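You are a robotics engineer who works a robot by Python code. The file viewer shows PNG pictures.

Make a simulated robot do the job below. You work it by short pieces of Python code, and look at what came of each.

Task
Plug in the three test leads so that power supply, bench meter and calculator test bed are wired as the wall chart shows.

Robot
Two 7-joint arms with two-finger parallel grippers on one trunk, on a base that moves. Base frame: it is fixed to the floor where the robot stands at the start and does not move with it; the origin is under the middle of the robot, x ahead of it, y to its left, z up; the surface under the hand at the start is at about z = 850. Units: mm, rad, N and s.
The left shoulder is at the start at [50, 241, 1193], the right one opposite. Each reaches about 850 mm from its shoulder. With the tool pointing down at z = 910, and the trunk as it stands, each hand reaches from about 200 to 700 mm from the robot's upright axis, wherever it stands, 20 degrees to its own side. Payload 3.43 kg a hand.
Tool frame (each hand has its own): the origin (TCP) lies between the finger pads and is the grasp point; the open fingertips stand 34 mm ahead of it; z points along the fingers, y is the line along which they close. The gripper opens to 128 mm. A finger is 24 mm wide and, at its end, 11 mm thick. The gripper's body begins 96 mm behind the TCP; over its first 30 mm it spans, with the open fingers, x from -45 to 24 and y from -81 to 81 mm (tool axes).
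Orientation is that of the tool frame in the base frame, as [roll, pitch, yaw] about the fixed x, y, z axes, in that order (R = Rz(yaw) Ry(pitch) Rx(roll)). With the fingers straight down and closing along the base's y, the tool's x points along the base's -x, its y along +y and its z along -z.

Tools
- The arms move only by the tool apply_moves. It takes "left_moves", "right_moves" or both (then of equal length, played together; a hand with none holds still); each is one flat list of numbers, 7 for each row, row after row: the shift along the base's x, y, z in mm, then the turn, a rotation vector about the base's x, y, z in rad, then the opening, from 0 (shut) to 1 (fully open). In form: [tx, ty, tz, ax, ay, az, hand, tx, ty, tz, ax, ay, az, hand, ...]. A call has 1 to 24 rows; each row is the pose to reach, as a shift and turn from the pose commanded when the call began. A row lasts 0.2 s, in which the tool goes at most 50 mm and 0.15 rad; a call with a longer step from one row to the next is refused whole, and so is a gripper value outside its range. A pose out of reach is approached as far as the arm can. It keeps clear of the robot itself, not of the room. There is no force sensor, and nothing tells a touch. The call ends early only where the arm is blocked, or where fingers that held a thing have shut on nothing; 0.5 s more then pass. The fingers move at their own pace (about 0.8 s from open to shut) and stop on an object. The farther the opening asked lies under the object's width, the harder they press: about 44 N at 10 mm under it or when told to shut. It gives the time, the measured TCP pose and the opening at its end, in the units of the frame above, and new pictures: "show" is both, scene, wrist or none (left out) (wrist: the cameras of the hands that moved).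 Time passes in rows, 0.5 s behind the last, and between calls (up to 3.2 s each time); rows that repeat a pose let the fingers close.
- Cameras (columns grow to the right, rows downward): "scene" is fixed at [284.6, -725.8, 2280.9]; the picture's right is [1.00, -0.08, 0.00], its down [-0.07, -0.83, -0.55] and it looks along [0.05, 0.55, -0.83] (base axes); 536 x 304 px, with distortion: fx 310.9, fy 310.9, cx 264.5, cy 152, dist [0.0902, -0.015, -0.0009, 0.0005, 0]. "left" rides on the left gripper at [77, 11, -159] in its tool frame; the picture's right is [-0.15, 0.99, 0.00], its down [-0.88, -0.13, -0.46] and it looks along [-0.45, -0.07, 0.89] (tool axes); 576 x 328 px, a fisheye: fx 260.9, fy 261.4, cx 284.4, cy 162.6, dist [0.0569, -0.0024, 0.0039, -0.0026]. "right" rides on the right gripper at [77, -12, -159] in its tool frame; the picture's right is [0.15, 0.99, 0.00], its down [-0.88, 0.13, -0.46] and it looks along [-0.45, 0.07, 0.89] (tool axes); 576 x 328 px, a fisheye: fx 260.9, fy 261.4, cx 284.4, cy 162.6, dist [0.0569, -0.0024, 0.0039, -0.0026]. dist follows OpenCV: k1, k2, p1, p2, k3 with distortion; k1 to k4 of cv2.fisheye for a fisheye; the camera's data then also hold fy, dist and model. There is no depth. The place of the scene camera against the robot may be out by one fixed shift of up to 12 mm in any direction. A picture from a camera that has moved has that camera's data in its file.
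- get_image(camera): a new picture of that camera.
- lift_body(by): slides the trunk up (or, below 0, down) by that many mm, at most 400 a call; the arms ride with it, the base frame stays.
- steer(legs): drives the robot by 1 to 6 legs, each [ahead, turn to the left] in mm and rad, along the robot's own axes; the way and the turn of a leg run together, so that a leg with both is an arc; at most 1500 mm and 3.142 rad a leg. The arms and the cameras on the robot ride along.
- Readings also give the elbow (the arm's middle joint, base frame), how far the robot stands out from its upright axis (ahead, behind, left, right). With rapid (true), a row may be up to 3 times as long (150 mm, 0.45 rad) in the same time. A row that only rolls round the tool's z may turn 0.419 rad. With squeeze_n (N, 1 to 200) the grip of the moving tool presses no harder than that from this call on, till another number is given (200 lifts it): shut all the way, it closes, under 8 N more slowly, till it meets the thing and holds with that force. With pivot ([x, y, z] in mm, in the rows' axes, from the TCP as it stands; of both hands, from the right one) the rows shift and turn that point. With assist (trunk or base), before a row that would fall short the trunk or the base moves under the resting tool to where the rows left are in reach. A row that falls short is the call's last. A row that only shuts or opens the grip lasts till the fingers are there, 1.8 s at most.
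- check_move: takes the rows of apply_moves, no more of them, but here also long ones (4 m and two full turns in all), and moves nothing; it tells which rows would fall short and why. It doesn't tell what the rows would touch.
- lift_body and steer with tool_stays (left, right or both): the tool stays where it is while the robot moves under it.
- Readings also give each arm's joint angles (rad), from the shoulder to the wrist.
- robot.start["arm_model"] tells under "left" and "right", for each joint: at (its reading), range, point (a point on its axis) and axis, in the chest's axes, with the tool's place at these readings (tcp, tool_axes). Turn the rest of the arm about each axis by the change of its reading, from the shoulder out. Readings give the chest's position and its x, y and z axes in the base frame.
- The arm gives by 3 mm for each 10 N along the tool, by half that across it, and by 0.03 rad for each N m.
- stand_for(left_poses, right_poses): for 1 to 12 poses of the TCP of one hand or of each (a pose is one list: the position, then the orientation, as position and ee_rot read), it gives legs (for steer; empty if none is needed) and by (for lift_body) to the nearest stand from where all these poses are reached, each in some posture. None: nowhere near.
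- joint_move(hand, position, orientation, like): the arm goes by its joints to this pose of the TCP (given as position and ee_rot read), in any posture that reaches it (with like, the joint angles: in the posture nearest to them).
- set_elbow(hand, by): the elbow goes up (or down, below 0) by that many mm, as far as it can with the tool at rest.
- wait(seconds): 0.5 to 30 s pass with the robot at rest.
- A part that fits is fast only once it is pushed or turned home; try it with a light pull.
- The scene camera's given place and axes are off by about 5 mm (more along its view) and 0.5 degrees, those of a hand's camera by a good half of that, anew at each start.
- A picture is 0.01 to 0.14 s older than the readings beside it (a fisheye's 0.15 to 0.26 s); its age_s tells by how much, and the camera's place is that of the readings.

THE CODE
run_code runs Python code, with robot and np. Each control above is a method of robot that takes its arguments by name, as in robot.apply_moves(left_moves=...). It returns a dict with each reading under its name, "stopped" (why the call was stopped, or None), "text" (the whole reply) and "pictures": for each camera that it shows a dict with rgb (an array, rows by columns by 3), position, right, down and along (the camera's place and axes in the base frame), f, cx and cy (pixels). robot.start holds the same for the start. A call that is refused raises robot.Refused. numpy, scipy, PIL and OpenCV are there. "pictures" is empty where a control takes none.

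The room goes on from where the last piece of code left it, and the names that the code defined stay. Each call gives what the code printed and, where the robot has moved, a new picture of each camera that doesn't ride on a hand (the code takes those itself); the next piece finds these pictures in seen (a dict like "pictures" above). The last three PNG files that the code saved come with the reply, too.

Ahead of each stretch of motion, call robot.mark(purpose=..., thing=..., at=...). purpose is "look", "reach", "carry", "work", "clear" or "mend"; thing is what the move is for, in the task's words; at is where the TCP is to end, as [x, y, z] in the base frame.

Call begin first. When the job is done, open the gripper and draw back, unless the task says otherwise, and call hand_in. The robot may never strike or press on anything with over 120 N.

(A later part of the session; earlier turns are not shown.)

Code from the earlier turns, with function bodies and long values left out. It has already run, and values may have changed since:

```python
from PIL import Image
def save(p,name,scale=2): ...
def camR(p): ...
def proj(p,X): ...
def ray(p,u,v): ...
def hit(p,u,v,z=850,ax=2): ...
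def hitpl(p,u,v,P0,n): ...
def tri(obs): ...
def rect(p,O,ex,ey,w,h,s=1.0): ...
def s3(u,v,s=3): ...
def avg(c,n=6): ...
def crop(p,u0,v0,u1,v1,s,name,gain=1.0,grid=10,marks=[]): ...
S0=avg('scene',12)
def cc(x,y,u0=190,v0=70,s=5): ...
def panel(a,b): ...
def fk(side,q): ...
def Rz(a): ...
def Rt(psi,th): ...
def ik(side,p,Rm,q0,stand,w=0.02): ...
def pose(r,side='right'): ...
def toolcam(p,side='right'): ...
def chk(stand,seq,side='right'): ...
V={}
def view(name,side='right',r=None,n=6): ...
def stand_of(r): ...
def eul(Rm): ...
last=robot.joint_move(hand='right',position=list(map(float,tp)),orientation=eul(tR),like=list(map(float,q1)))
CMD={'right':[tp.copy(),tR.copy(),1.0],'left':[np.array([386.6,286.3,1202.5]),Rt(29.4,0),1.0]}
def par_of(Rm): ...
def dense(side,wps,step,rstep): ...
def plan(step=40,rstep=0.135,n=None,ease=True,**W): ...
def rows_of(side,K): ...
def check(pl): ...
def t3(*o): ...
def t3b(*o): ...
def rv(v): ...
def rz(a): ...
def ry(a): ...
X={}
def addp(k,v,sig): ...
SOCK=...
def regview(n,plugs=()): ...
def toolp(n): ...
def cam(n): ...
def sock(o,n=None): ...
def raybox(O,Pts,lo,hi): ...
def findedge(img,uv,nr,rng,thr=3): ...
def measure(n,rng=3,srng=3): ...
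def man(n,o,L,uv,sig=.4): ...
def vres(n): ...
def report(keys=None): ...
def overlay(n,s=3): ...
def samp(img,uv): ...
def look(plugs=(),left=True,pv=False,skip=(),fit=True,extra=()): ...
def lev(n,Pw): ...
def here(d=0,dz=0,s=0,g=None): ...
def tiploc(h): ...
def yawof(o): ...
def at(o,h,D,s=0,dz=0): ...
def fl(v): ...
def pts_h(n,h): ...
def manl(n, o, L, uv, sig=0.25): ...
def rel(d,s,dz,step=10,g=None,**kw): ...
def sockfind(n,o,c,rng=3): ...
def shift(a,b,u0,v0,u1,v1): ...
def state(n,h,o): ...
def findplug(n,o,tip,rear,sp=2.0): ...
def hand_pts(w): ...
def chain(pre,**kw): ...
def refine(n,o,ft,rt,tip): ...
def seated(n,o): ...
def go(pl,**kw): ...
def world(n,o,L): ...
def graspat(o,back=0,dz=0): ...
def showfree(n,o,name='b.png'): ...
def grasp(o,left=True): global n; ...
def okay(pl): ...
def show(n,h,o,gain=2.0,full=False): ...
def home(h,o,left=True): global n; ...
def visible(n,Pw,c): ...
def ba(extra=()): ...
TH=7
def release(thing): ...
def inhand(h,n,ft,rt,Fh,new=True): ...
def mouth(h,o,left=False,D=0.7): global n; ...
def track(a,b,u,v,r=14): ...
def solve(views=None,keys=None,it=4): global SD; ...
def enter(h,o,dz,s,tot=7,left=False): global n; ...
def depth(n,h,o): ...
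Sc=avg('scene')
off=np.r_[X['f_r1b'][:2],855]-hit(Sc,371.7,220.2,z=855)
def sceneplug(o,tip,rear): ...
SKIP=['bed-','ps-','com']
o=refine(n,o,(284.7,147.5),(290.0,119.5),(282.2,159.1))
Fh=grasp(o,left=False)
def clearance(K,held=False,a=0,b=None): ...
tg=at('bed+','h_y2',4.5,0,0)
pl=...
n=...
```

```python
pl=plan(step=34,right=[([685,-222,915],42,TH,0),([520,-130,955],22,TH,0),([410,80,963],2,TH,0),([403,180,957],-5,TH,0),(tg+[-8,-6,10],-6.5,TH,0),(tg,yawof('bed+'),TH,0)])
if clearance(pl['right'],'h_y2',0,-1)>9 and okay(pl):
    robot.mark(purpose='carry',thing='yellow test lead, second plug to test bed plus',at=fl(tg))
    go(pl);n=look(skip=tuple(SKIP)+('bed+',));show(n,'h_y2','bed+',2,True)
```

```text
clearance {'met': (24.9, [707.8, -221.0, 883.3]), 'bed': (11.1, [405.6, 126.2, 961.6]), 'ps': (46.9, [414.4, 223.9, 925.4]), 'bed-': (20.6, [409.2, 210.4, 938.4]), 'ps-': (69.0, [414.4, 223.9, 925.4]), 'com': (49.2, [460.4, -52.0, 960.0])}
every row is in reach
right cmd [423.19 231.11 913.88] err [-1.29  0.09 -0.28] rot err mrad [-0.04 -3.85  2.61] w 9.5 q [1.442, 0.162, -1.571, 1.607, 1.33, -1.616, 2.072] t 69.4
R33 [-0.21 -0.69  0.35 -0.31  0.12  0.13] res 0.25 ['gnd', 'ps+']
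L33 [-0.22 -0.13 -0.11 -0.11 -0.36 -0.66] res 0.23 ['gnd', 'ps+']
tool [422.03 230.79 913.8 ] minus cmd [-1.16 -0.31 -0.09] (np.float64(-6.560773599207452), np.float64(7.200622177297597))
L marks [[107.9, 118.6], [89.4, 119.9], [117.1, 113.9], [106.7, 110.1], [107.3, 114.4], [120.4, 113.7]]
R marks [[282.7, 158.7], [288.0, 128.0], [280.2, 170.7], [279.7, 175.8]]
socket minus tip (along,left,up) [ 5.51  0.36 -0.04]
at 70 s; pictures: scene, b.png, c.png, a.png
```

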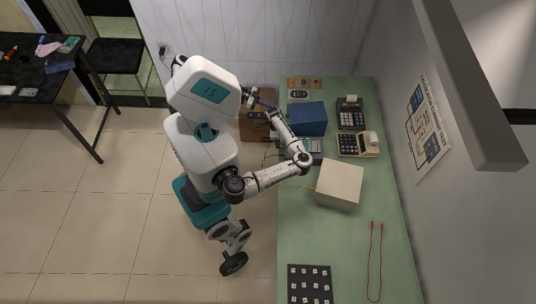

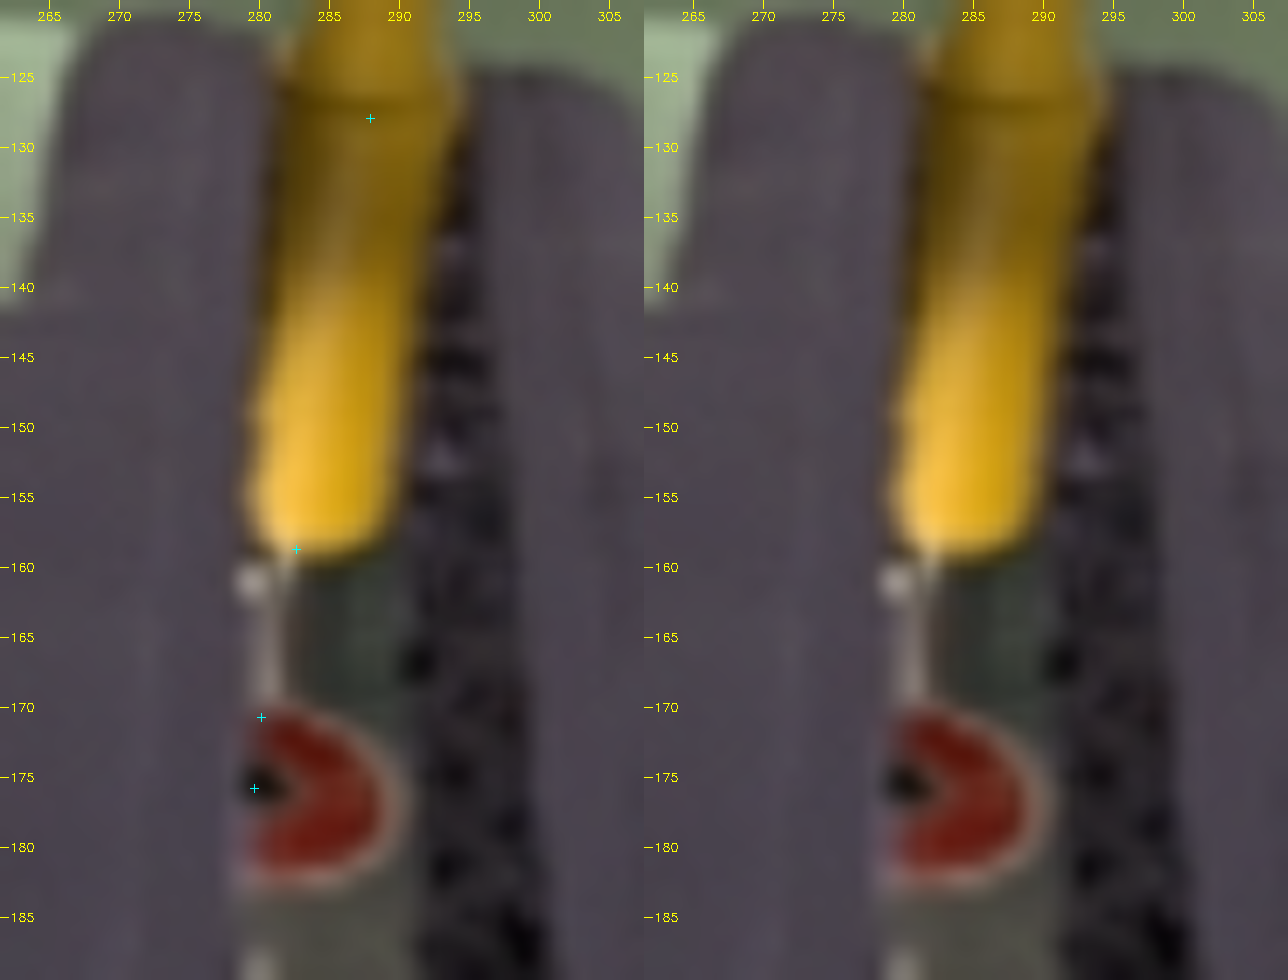

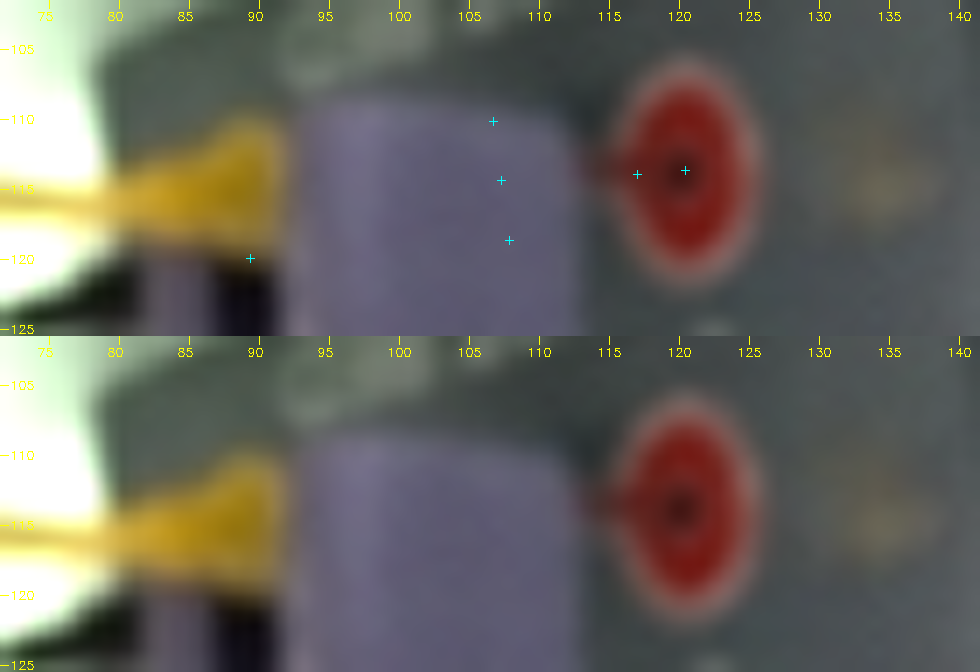

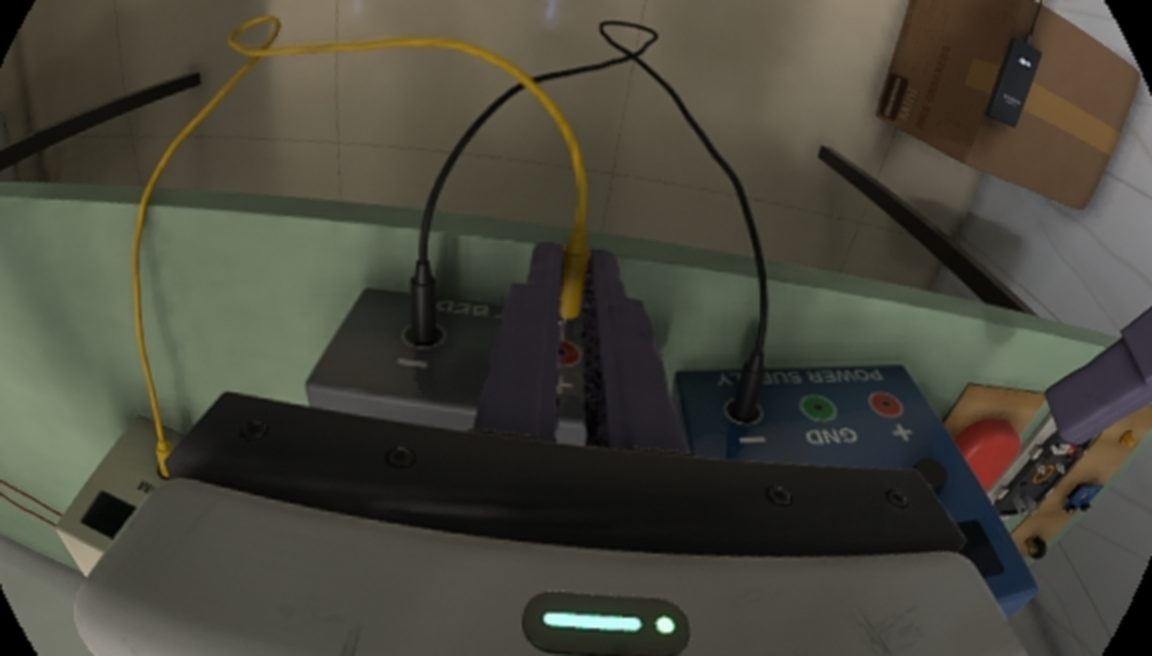

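```python
robot.mark(purpose='work',thing='yellow test lead, plug into test bed plus',at=fl(at('bed+','h_y2',-16)))
def enter(h,o,dz,s,tot=7,left=False):
    global n
    n1=n;go({'right':np.array([here(tot*x,dz,s) for x in(.25,.5,.75,1)])})
    n=look(skip=tuple(SKIP)+(o,),left=left);d,lag=depth(n,h,o);sh=shift(n1,n,280,116,296,136);print('in-hand',sh);show(n,h,o,2)
    return d>3.5 and lag<3.5 and not isinstance(sh,str) and np.abs(sh).max()<.8
if enter('h_y2','bed+',.4,.4,11.5): d,lag=home('h_y2','bed+')
```

```text
right cmd [434.66 230.16 914.28] err [-1.16 -0.56  0.32] rot err mrad [ 0.08 -2.85  4.61] w 9.5 q [1.442, 0.178, -1.567, 1.59, 1.333, -1.611, 2.037] t 71.4
R34 [-1.11 -0.45 -0.07 -0.01  0.11 -0.18] res 0.2 ['gnd', 'ps+']
tool [431.91 229.78 914.48] minus cmd [-2.75 -0.38  0.19] (np.float64(-6.4693432529602495), np.float64(7.141608225854488))
  depth 4.38 side 0.16 up -0.68 lag 2.69 / 1.64 tilt 7.14
in-hand [-2.01  6.85]
R marks [[282.7, 158.7], [288.0, 128.0], [280.2, 170.7], [281.1, 166.2]]
socket minus tip (along,left,up) [-4.38  0.16 -0.68]
at 71 s; pictures: scene, b.png
```

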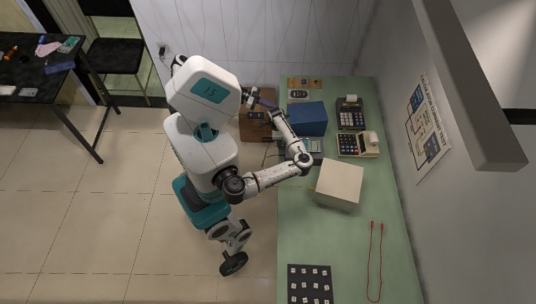

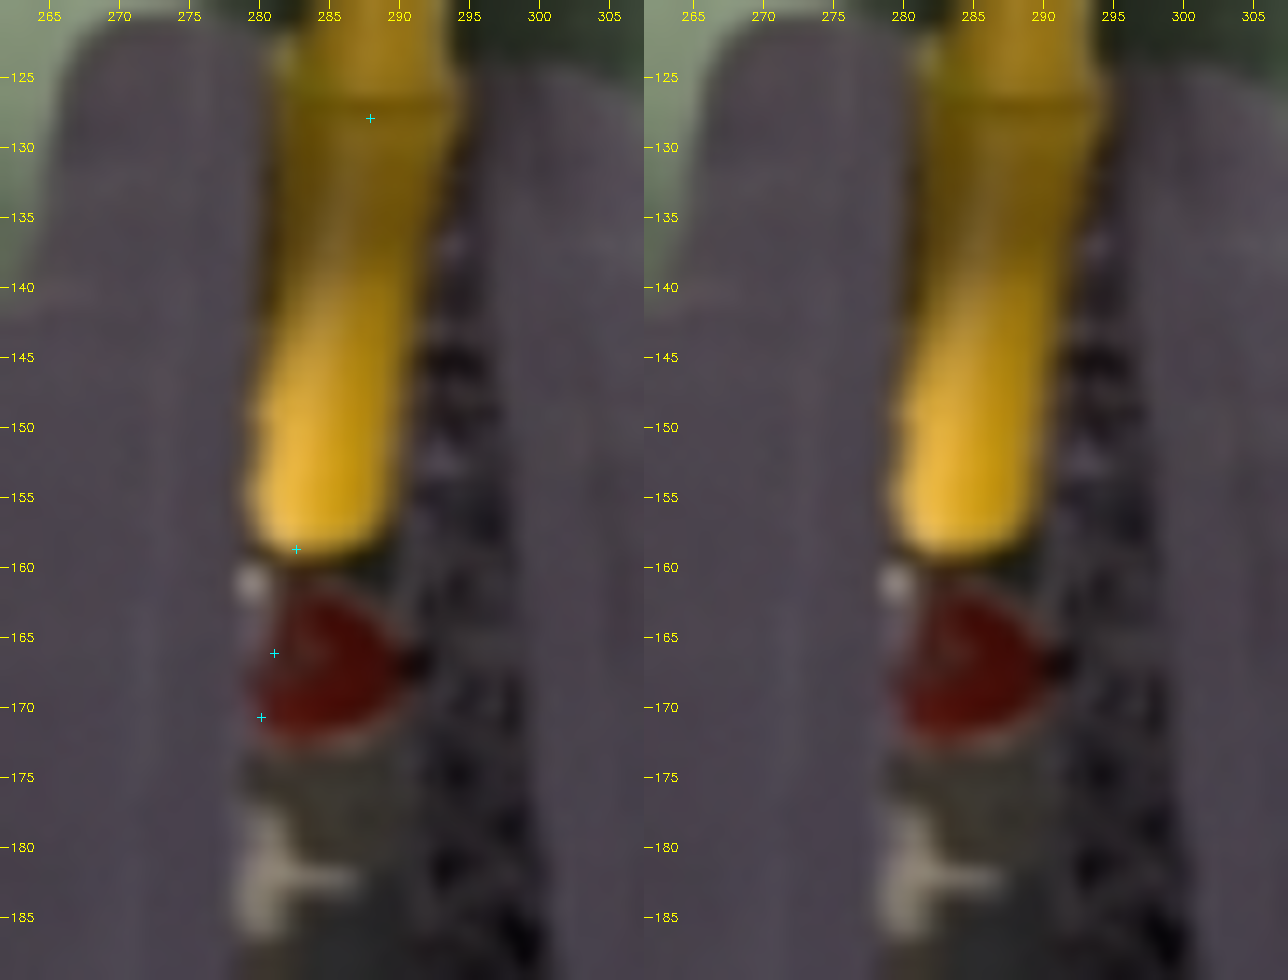

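```python
d,lag=home('h_y2','bed+')
print('bed shift px',shift('L33','L'+n[1:],130,75,160,145),'ps',shift('L33','L'+n[1:],200,55,260,120))
```

```text
depth 4.38 side 0.16 up -0.68 lag 2.69 / 1.64 tilt 7.14
right cmd [450.11 228.34 914.28] err [-6.21  0.06  0.92] rot err mrad [-2.6   8.53  2.13] w 9.5 q [1.442, 0.194, -1.559, 1.56, 1.342, -1.606, 1.995] t 72.7
R35 [ 0.15 -0.37  0.4   0.35 -0.12 -0.92] res 0.24 ['gnd', 'ps+']
L35 [ 0.28 -0.42 -0.05  0.36 -0.11 -0.76] res 0.26 ['gnd', 'ps+']
tool [443.87 228.5  914.88] minus cmd [-6.24  0.16  0.59] (np.float64(-6.595053995986061), np.float64(6.544051537141965))
  depth 16.10 side 0.17 up -0.71 lag 6.22 / 6.41 tilt 6.54
in-hand [-0.2   0.02]
right cmd [441.52 229.35 914.28] err [ 1.88 -0.95  0.52] rot err mrad [-0.22 -6.85 -2.37] w 9.5 q [1.442, 0.192, -1.562, 1.578, 1.326, -1.609, 2.018] t 73.5
R36 [-0.75 -0.51 -0.06 -0.12  0.31 -0.15] res 0.27 ['ps+']
L36 [ 0.   -0.21  0.38 -0.06 -0.22 -0.9 ] res 0.27 ['gnd', 'ps+']
tool [443.47 228.64 914.23] minus cmd [ 1.95 -0.72 -0.05] (np.float64(-6.8534616868768445), np.float64(7.405597273120801))
  depth 16.14 side 0.14 up -0.60 lag -2.03 / -2.72 tilt 7.41
in-hand [0.05 0.1 ]
L marks [[121.1, 118.3], [104.1, 119.3], [129.4, 113.9], [119.9, 110.2], [120.5, 114.3], [120.4, 113.9]]
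R marks [[282.7, 158.7], [288.0, 128.0], [280.2, 170.7], [283.0, 154.8]]
socket minus tip (along,left,up) [-16.14   0.14  -0.6 ]
bed shift px [ 4.5  -0.06] ps [-0.07  0.26]
at 74 s; pictures: scene, b.png, c.png
```

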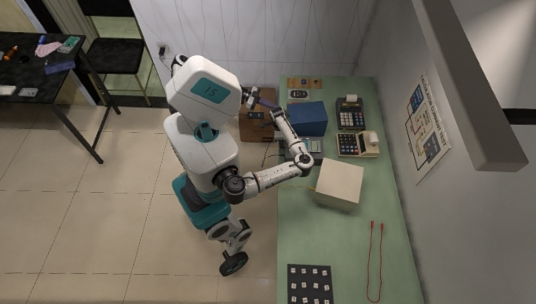

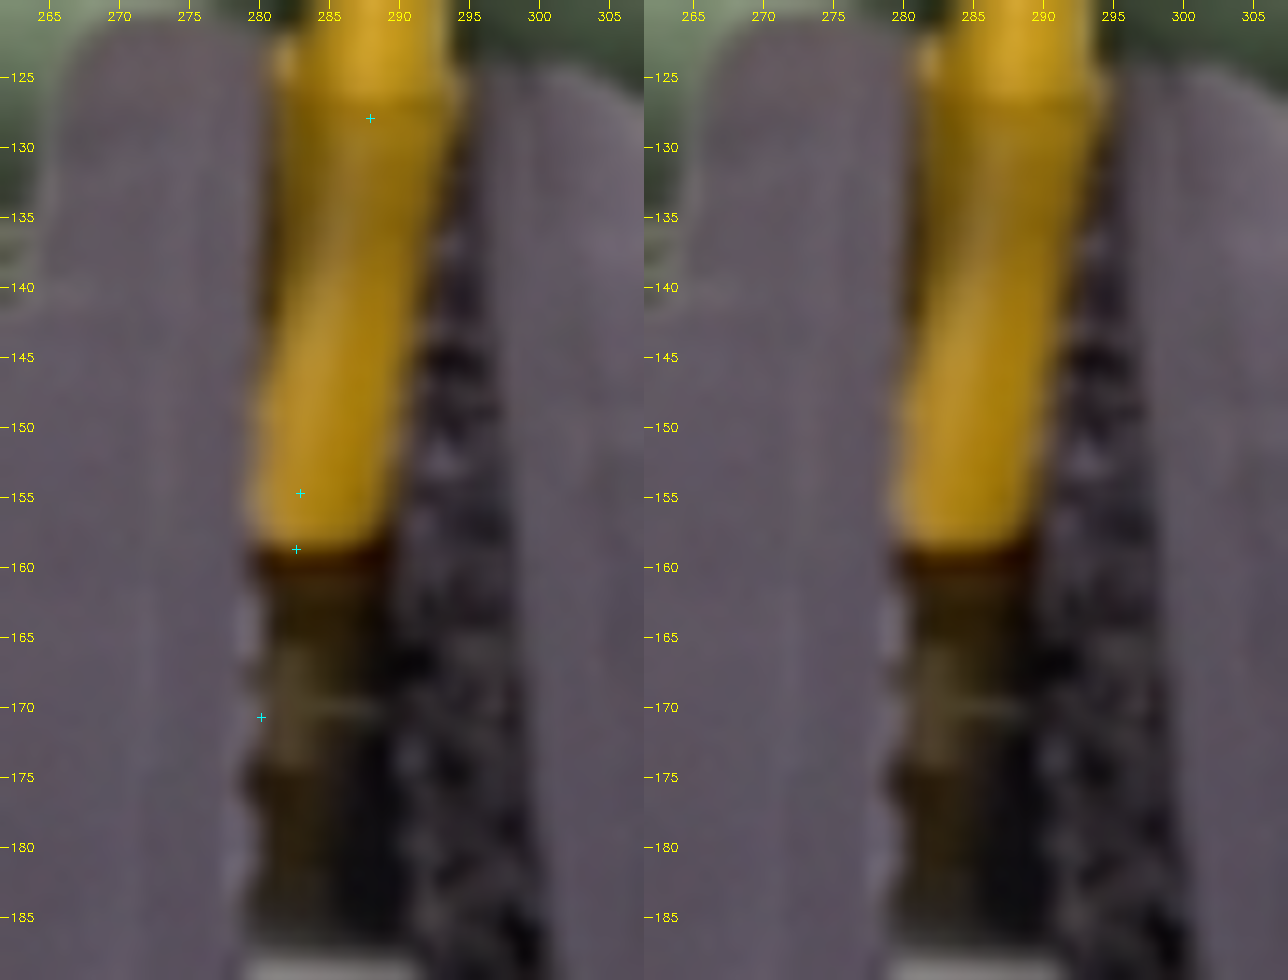

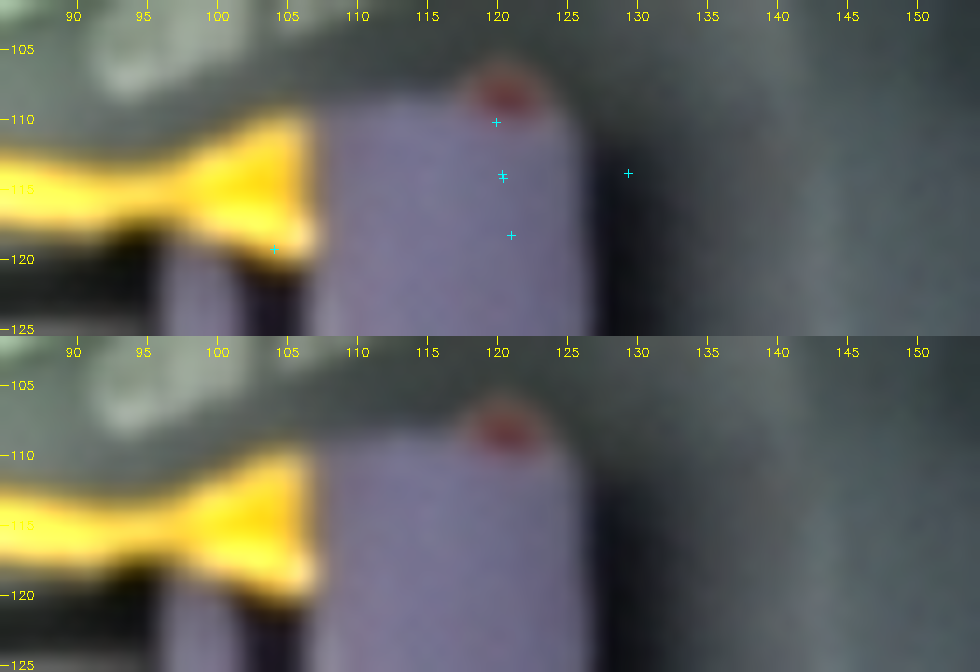

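```python
SKIP=['bed-','ps-','com','bed+']
A_=stand_of(last);print(A_)
def torobot(p): return Rz(A_[2]).T@(np.array(p)-[A_[0],A_[1],0])
K,r=tri([(cam('R3'),*s3(1612,272)),(cam('R24'),*s3(1106,308,2)),(cam('R1'),*s3(786,18,2))]);print('knee',torobot(K),r)
Sc=avg('scene');crop(Sc,200,100,320,230,8,'a.png',1.5,10)
for h in(650,700,750): print(h,hit(cam('R33'),314,14,z=h),hit(cam('R33'),128,12,z=h))
def newstand(L,a):
    h=np.radians(A_[2]);return (A_[0]+L*np.cos(h+a/2),A_[1]+L*np.sin(h+a/2),np.degrees(h+a),A_[3])
TT=[('r1',[825,-232,884],70,7),('mA',[562,17,914],-21.6,7),('mA0',[520,10,950],0,7),('r2',[864,-252,885],70,11),('ps+0',[430,380,925],3,11),('ps+',[471,395,914],3,11)]
for L,a in[(80,.12),(90,.12),(80,.2),(70,.25)]:
    B_=newstand(L,a);print(np.round(B_))
    for k,p,psi,th in TT:
        q,e,pts=ik('right',np.array(p,float),Rt(psi,th),np.array([1.5,.6,-1.6,1.6,1.4,-1.4,-.8 if psi>50 else 2.2]),B_);print('  ',k,q,round(e,1),np.linalg.norm(pts[5]-pts[1]).round())
    print('  left tcp',Rz(B_[2])@torobot(CMD['left'][0])+[B_[0],B_[1],0])
Image.fromarray(np.vstack([crop(V[k],380,0,576,328,2,None,1.6,20) for k in('R2','R3')])).save('b.png')
```

```text
(43.3, 11.2, np.float64(29.37960095572493), 1195.1)
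knee [ 102.39 -203.27  842.34] [array([-28.9,  28.8]), array([-21.3,  59.5]), array([-56.4, -49.3])]
650 [342.39 266.12 650.  ] [326.14 -32.12 650.  ]
700 [340.23 261.73 700.  ] [325.94  -0.48 700.  ]
750 [338.07 257.35 750.  ] [325.75  31.15 750.  ]
[ 111.   55.   36. 1195.]
   r1 [ 1.37  1.41 -1.61  1.05  1.76 -1.29 -0.99] 0.0 548.0
   mA [ 1.5   1.24 -1.67  2.31  1.33 -1.52  2.1 ] 0.0 282.0
   mA0 [ 1.54  1.28 -1.58  2.46  1.43 -1.58  1.82] 5.7 241.0
   r2 [ 1.28  1.26 -1.46  0.66  1.83 -1.34 -1.24] 0.0 590.0
   ps+0 [ 1.55 -0.08 -1.67  1.37  1.4  -1.56  2.04] 0.0 498.0
   ps+ [ 1.53 -0.08 -1.68  1.22  1.38 -1.52  1.9 ] 0.0 522.0
  left tcp [426.43 539.66 955.  ]
[ 119.   60.   36. 1195.]
   r1 [ 1.38  1.45 -1.62  1.1   1.77 -1.28 -0.98] 0.0 542.0
   mA [ 1.49  1.25 -1.68  2.35  1.32 -1.52  2.12] 0.0 272.0
   mA0 [ 1.51  1.28 -1.55  2.46  1.44 -1.6   1.82] 11.9 241.0
   r2 [ 1.29  1.31 -1.5   0.73  1.85 -1.32 -1.22] 0.0 584.0
   ps+0 [ 1.55 -0.08 -1.67  1.41  1.4  -1.56  2.08] 0.0 491.0
   ps+ [ 1.53 -0.07 -1.68  1.27  1.38 -1.53  1.94] 0.0 515.0
  left tcp [434.83 545.08 955.  ]
[ 109.   57.   41. 1195.]
   r1 [ 1.4   1.55 -1.68  1.09  1.8  -1.26 -1.01] 0.0 543.0
   mA [ 1.48  1.38 -1.67  2.38  1.32 -1.52  2.1 ] 0.0 265.0
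   mA0 [ 1.47  1.4  -1.51  2.46  1.45 -1.6   1.77] 17.0 241.0
   r2 [ 1.28  1.4  -1.55  0.71  1.93 -1.3  -1.26] 0.0 586.0
   ps+0 [ 1.55  0.03 -1.67  1.47  1.4  -1.57  2.11] 0.0 479.0
   ps+ [ 1.53  0.05 -1.68  1.34  1.38 -1.53  1.97] 0.0 503.0
  left tcp [384.87 566.01 955.  ]
[ 100.   53.   44. 1195.]
   r1 [ 1.41  1.59 -1.71  1.06  1.83 -1.26 -1.04] 0.0 547.0
   mA [ 1.47  1.46 -1.66  2.38  1.32 -1.51  2.08] 0.0 264.0
   mA0 [ 1.46  1.48 -1.51  2.46  1.45 -1.59  1.75] 17.6 241.0
   r2 [ 1.27  1.43 -1.57  0.67  1.97 -1.3  -1.3 ] 0.0 590.0
   ps+0 [ 1.55  0.1  -1.67  1.5   1.4  -1.57  2.12] 0.0 473.0
   ps+ [ 1.53  0.12 -1.68  1.37  1.38 -1.53  1.98] 0.0 498.0
  left tcp [349.89 574.84 955.  ]
at 74 s; pictures: a.png, b.png
```

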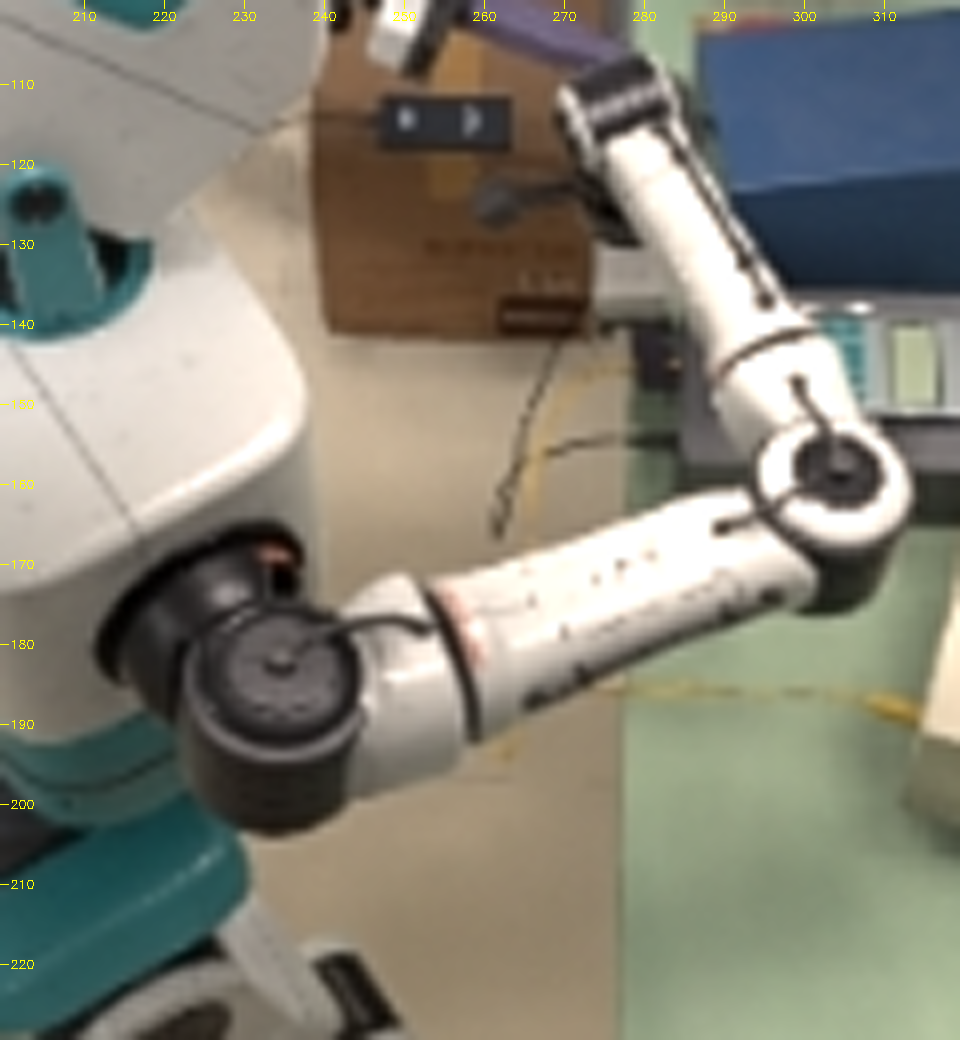

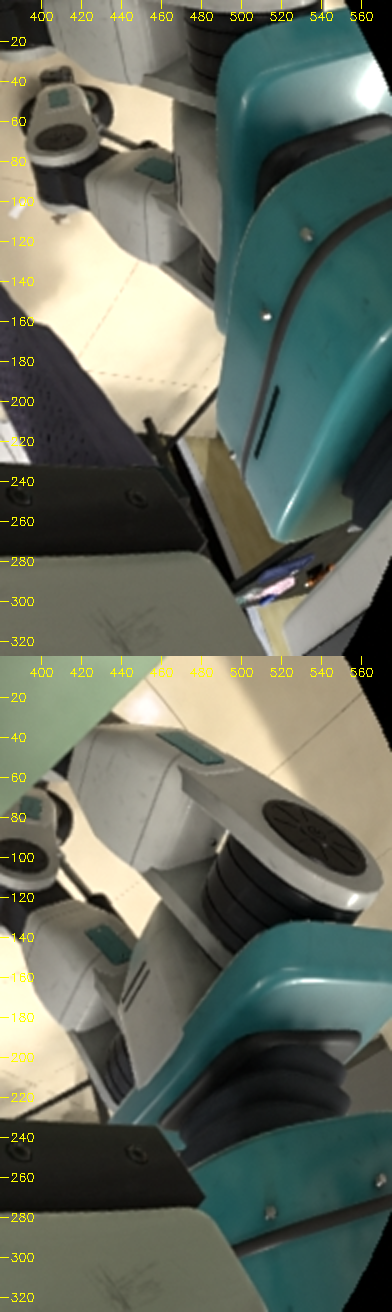

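```python
B_=newstand(82,.06);print(B_)
def pre(p): return Rz(A_[2]-B_[2])@(np.array(p,float)-[B_[0],B_[1],0])+[A_[0],A_[1],0]
dh=A_[2]-B_[2]
seq=[([440,200,1015],0,7),([803,-230,1015],70,7),([825,-232,884],70,7),([560,-130,955],50,7),([520,-20,955],5,7),([562,17,914],-21.6,7),([850,-250,885],45,11),([450,100,1000],3,11),([430,380,925],3,11),([471,395,914],3,11)]
ok1=okay({'right':np.array([np.r_[pre(p),a+dh,t,.2] for p,a,t in seq[1:]])})
o='f_r1b';CMD['right'][2]=.17
pl=chain([here(-6,12),here(-18,36)],step=45,right=[([432,205,1000],-2,TH,.22),([510,60,1020],18,TH,.22),(pre([803,-230,1010]),66+dh,TH,.22)])
c=clearance(pl['right'],False,2);CMD['right'][2]=0;print(len(pl['right']))
if c>9 and ok1 and okay(pl):
    release('yellow test lead, second plug')
    robot.mark(purpose='reach',thing='red test lead, first plug',at=fl(graspat(o)))
    go(pl);before=last
    last=robot.steer(legs=[[82,.06]]);print(last['text'])
    n=look(skip=tuple(SKIP));save(V[n],'a.png',2);save(V['L'+n[1:]],'b.png',2)
```

```text
(np.float64(113.51502875108258), np.float64(53.55386331239036), np.float64(32.81734772650987), 1195.1)
every row is in reach
clearance {'met': (24.0, [603.7, -112.0, 1019.0]), 'bed': (22.1, [424.7, 227.1, 962.5]), 'ps': (58.3, [423.6, 231.5, 950.3]), 'bed-': (40.8, [423.6, 231.5, 950.3]), 'ps-': (58.9, [423.6, 231.5, 950.3]), 'com': (94.6, [574.6, -58.8, 1019.7]), 'bed+': (25.5, [423.6, 231.5, 950.3])}
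18
every row is in reach
right cmd [443.01 229.18 914.28] err [-1.71 -0.38  0.22] rot err mrad [-3.87 -2.39  0.11] w 21.3 q [1.44, 0.188, -1.56, 1.569, 1.332, -1.613, 2.011] t 74.5
right cmd [ 714.54 -313.19 1010.  ] err [-2.84 -0.81  0.7 ] rot err mrad [4.15 1.87 2.12] w 28.2 q [1.445, 1.422, -1.248, 1.216, 1.574, -1.663, -0.787] t 78.6
clock: 79.9
left_position: [458.8, 520.1, 952.7]
left_ee_rot: [3.128, 1.256, 2.877]
left_width: 0.0
left_joint angles: [1.588, 1.173, -2.155, 1.843, 0.972, 0.251, 0.384]
left_elbow: [-15.6, 590.2, 1186.6]
right_position: [800.7, -230.4, 1009.0]
right_ee_rot: [-3.139, 0.122, -1.989]
right_width: 28.2
right_joint angles: [1.445, 1.424, -1.25, 1.222, 1.573, -1.662, -0.782]
right_elbow: [502.4, -340.4, 1192.4]
trunk travel left (down, up): [-366.0, 35.0]
robot x, y, heading: [112.9, 56.5, 0.578]
stands out: [575.0, 280.0, 589.0, 697.0]
chest position: [113.0, 53.2, 1193.9]
chest axes: [[0.8398, 0.5428, -0.0005], [-0.5428, 0.8398, 0.0], [0.0004, 0.0003, 1.0]]
R37 [-1.71 -0.96  0.19 -0.14  0.58  1.13] res 0.28 []
L37 [-0.44 -0.51  1.34  0.04 -0.28 -1.01] res 0.29 ['gnd', 'ps+']
tool [ 799.56 -230.94 1009.89] minus cmd [85.01 82.25 -0.11] (np.float64(66.11235746040383), np.float64(6.964690033366779))
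at 80 s; pictures: scene, a.png, b.png
```

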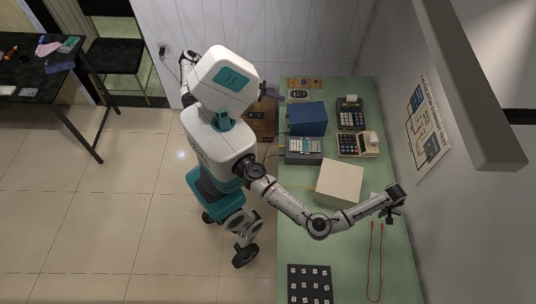

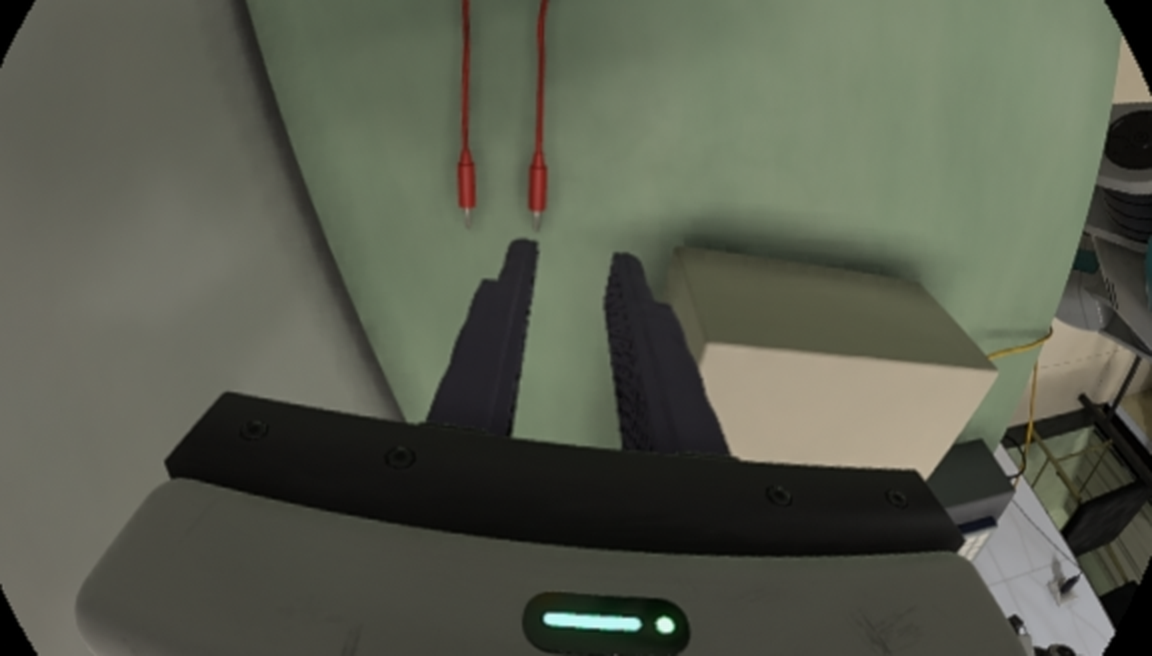

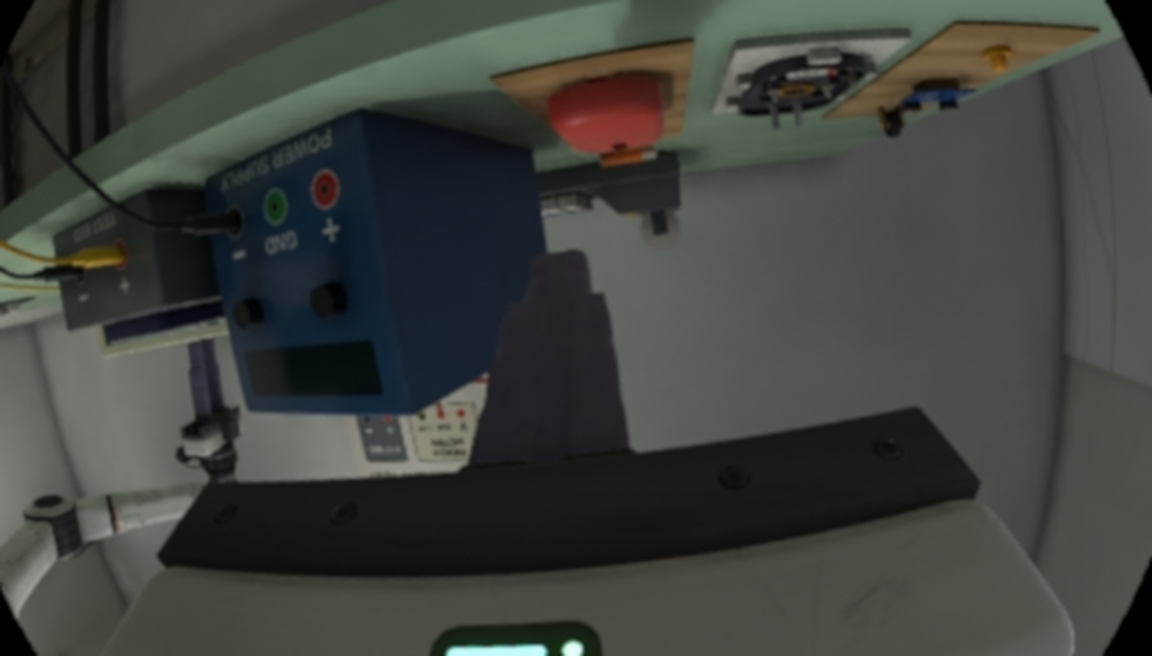

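```python
t,Rm=toolp(n);CMD['right']=[np.array([801.5,-230.3,1009.7]),Rt(66,7),.22]
t,Rm=toolp('L'+n[1:]);CMD['left']=[t,Rm,0.]
ex=Rz(-6.47)@[0,-1,0]
a=rect(cam('L37'),[1062,400,1400],ex,[0,0,-1],600,400,2);Sc2=dict(S0);b=rect(Sc2,[1062,400,1400],ex,[0,0,-1],600,400,2)
Image.fromarray(np.clip(np.vstack([a*1.3,b*1.6]),0,255).astype(np.uint8)[100:]).resize((960,1200)).save('a.png')
pl=plan(step=35,right=[(graspat(o,26),X[o][3],TH,.22)])
if clearance(pl['right'])>9 and okay(pl):
    go(pl);n=look(skip=tuple(SKIP),left=False);showfree(n,o)
```

```text
clearance {'met': (52.8, [823.6, -235.2, 910.3]), 'bed': (312.2, [823.6, -235.2, 910.3]), 'ps': (474.9, [814.0, -233.1, 953.4]), 'bed-': (469.6, [823.6, -235.2, 910.3]), 'ps-': (566.5, [823.6, -235.2, 910.3]), 'com': (249.0, [823.6, -235.2, 910.3]), 'bed+': (509.8, [823.6, -235.2, 910.3])}
every row is in reach
right cmd [ 823.59 -235.18  910.28] err [ 0.11 -0.42  2.02] rot err mrad [ 0.23 -1.77  5.28] w 28.2 q [1.248, 1.344, -1.306, 1.056, 1.634, -1.421, -0.958] t 81.2
R38 [-0.32 -0.36 -0.05 -0.07 -0.06  0.44] res 0.26 []
tool [ 823.25 -236.24  913.25] minus cmd [-0.34 -1.05  2.97] (np.float64(70.07715155980114), np.float64(6.9774185183469655))
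marks [[282.5, 146.2], [287.3, 118.9], [280.2, 157.2]]
at 81 s; pictures: scene, a.png, b.png
```

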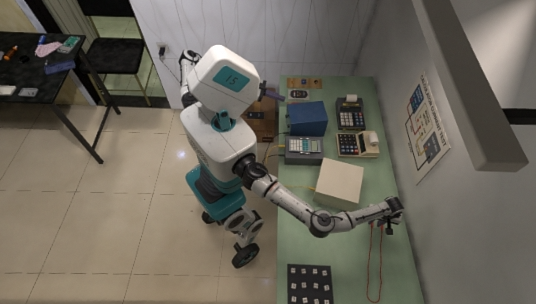

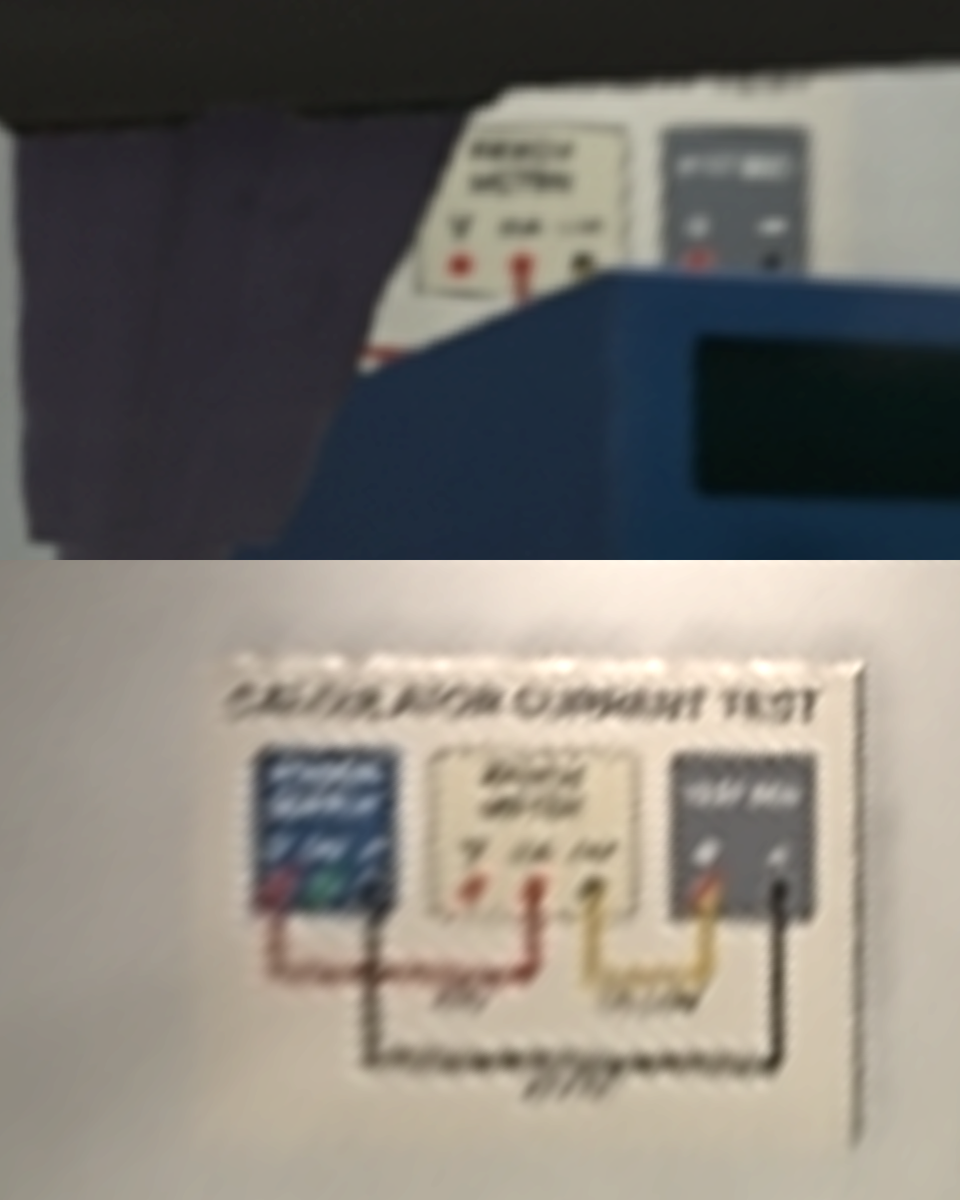

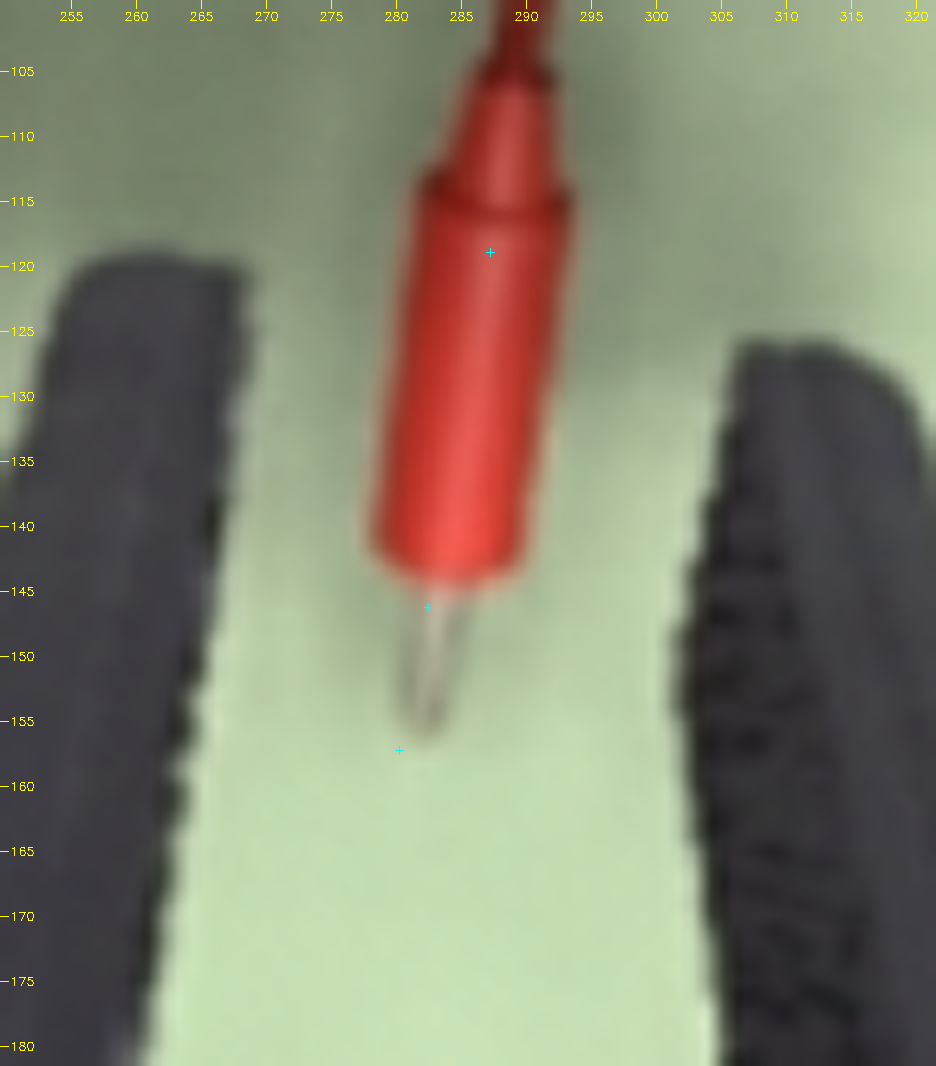

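```python
CMD['right'][0][2]+=1.4
o=refine(n,o,(283.7,144.6),(287.8,116.6),(282.0,156.6))
Fh=grasp(o,left=False)
```

```text
f_r1b_R38 [ 830.47 -213.69    0.04   71.37   -0.31] [0.22 0.35 0.3  0.67 1.09]
[ 823.95 -233.01  883.28]
right cmd [ 823.95 -233.01  883.28] err [-0.85 -0.69  2.62] rot err mrad [ 2.49 -1.47 -4.18] w 9.4 q [1.185, 1.321, -1.314, 1.03, 1.656, -1.354, -0.991] t 82.8
R39 [-0.51 -0.89 -0.94 -0.36 -0.67  0.75] res 0.4 []
tool [ 823.04 -234.32  885.  ] minus cmd [-0.91 -1.3   1.73] (np.float64(71.2309928825424), np.float64(7.130723523807332))
F in hand [ 21.85  -0.38 -30.45]
marks [[281.8, 160.3], [286.8, 129.9], [279.4, 172.1]]
at 83 s; pictures: scene, b.png
```

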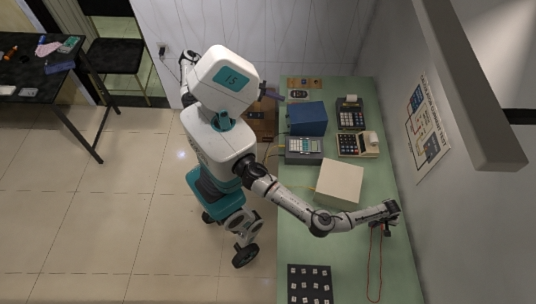

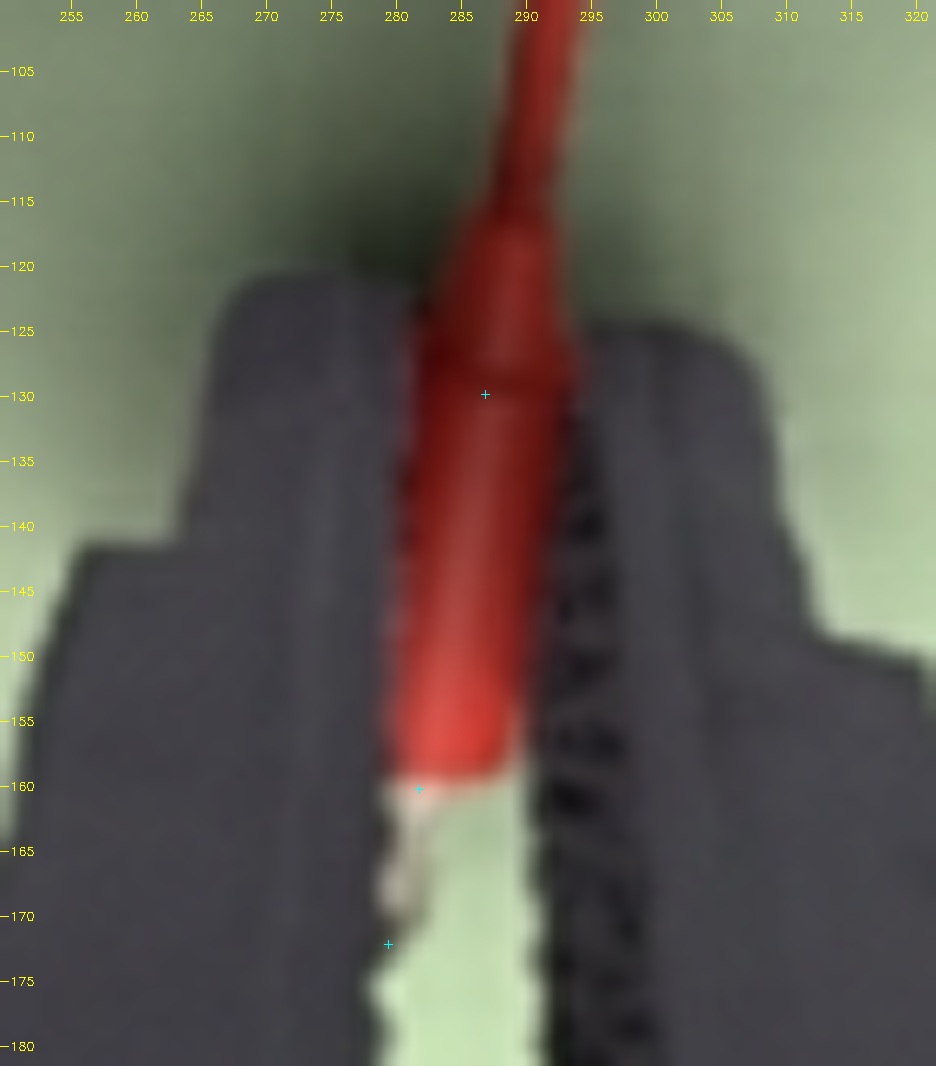

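```python
inhand('h_r1',n,(282.6,160.2),(287.8,129.2),Fh);n0=n
tg=at('mA','h_r1',4.5,0,0.3);print(tg)
pl=plan(step=36,right=[([795,-226,920],68,TH,0),([655,-165,1010],45,TH,0),([566,-75,1012],10,TH,0),([545,10,985],-16,TH,0),(at('mA','h_r1',13,-1,14),-21,TH,0),(tg,yawof('mA'),TH,0)])
print(len(pl['right']))
if clearance(pl['right'],'h_r1',0,-1)>9 and okay(pl):
    robot.mark(purpose='carry',thing='red test lead, first plug to bench meter mA',at=fl(tg))
    go(pl);n=look(skip=tuple(SKIP)+('mA',),left=False);show(n,'h_r1','mA',2,True)
```

```text
h_r1 [ 21.12   0.12 -29.91  -0.05  -0.24] [0.36 0.2  0.3  0.52 0.75]
[563.28  16.71 914.04]
18
clearance {'met': (5.2, [708.9, -193.7, 988.5]), 'bed': (76.7, [554.7, 18.9, 928.7]), 'ps': (182.8, [554.7, 18.9, 928.7]), 'bed-': (158.4, [553.3, 18.3, 935.4]), 'ps-': (247.9, [554.7, 18.9, 928.7]), 'com': (27.4, [554.7, 18.9, 928.7]), 'bed+': (194.2, [554.7, 18.9, 928.7])}
at 83 s; pictures: none, as the robot has not moved
```

```python
pl=plan(step=36,right=[([800,-230,920],68,TH,0),([670,-188,1012],46,TH,0),([566,-75,1014],10,TH,0),([545,10,985],-16,TH,0),(at('mA','h_r1',13,-1,14),-21,TH,0),(tg,yawof('mA'),TH,0)])
if clearance(pl['right'],'h_r1',0,-1)>9 and okay(pl):
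    robot.mark(purpose='carry',thing='red test lead, first plug to bench meter mA',at=fl(tg))
    go(pl);n=look(skip=tuple(SKIP)+('mA',),left=False);show(n,'h_r1','mA',2,True)
```

```text
clearance {'met': (13.0, [554.8, 18.9, 928.4]), 'bed': (76.6, [554.8, 18.9, 928.4]), 'ps': (182.8, [554.8, 18.9, 928.4]), 'bed-': (158.4, [553.4, 18.3, 935.0]), 'ps-': (247.7, [554.8, 18.9, 928.4]), 'com': (27.4, [554.8, 18.9, 928.4]), 'bed+': (194.1, [554.8, 18.9, 928.4])}
every row is in reach
right cmd [563.28  16.71 914.04] err [-0.78  1.09 -1.44] rot err mrad [-3.81  2.77  2.3 ] w 9.4 q [1.206, 1.121, -1.342, 2.262, 1.281, -1.653, 2.065] t 87.0
R40 [-0.35 -0.39 -0.46 -0.3   0.11 -0.46] res 0.76 []
tool [562.65  18.12 912.53] minus cmd [-0.63  1.41 -1.51] (np.float64(-21.539171379603346), np.float64(6.876570462326603))
R marks [[282.5, 160.0], [287.7, 129.4], [280.0, 171.9], [277.9, 177.8]]
socket minus tip (along,left,up) [ 5.67 -0.98  1.29]
at 87 s; pictures: scene, b.png, a.png
```

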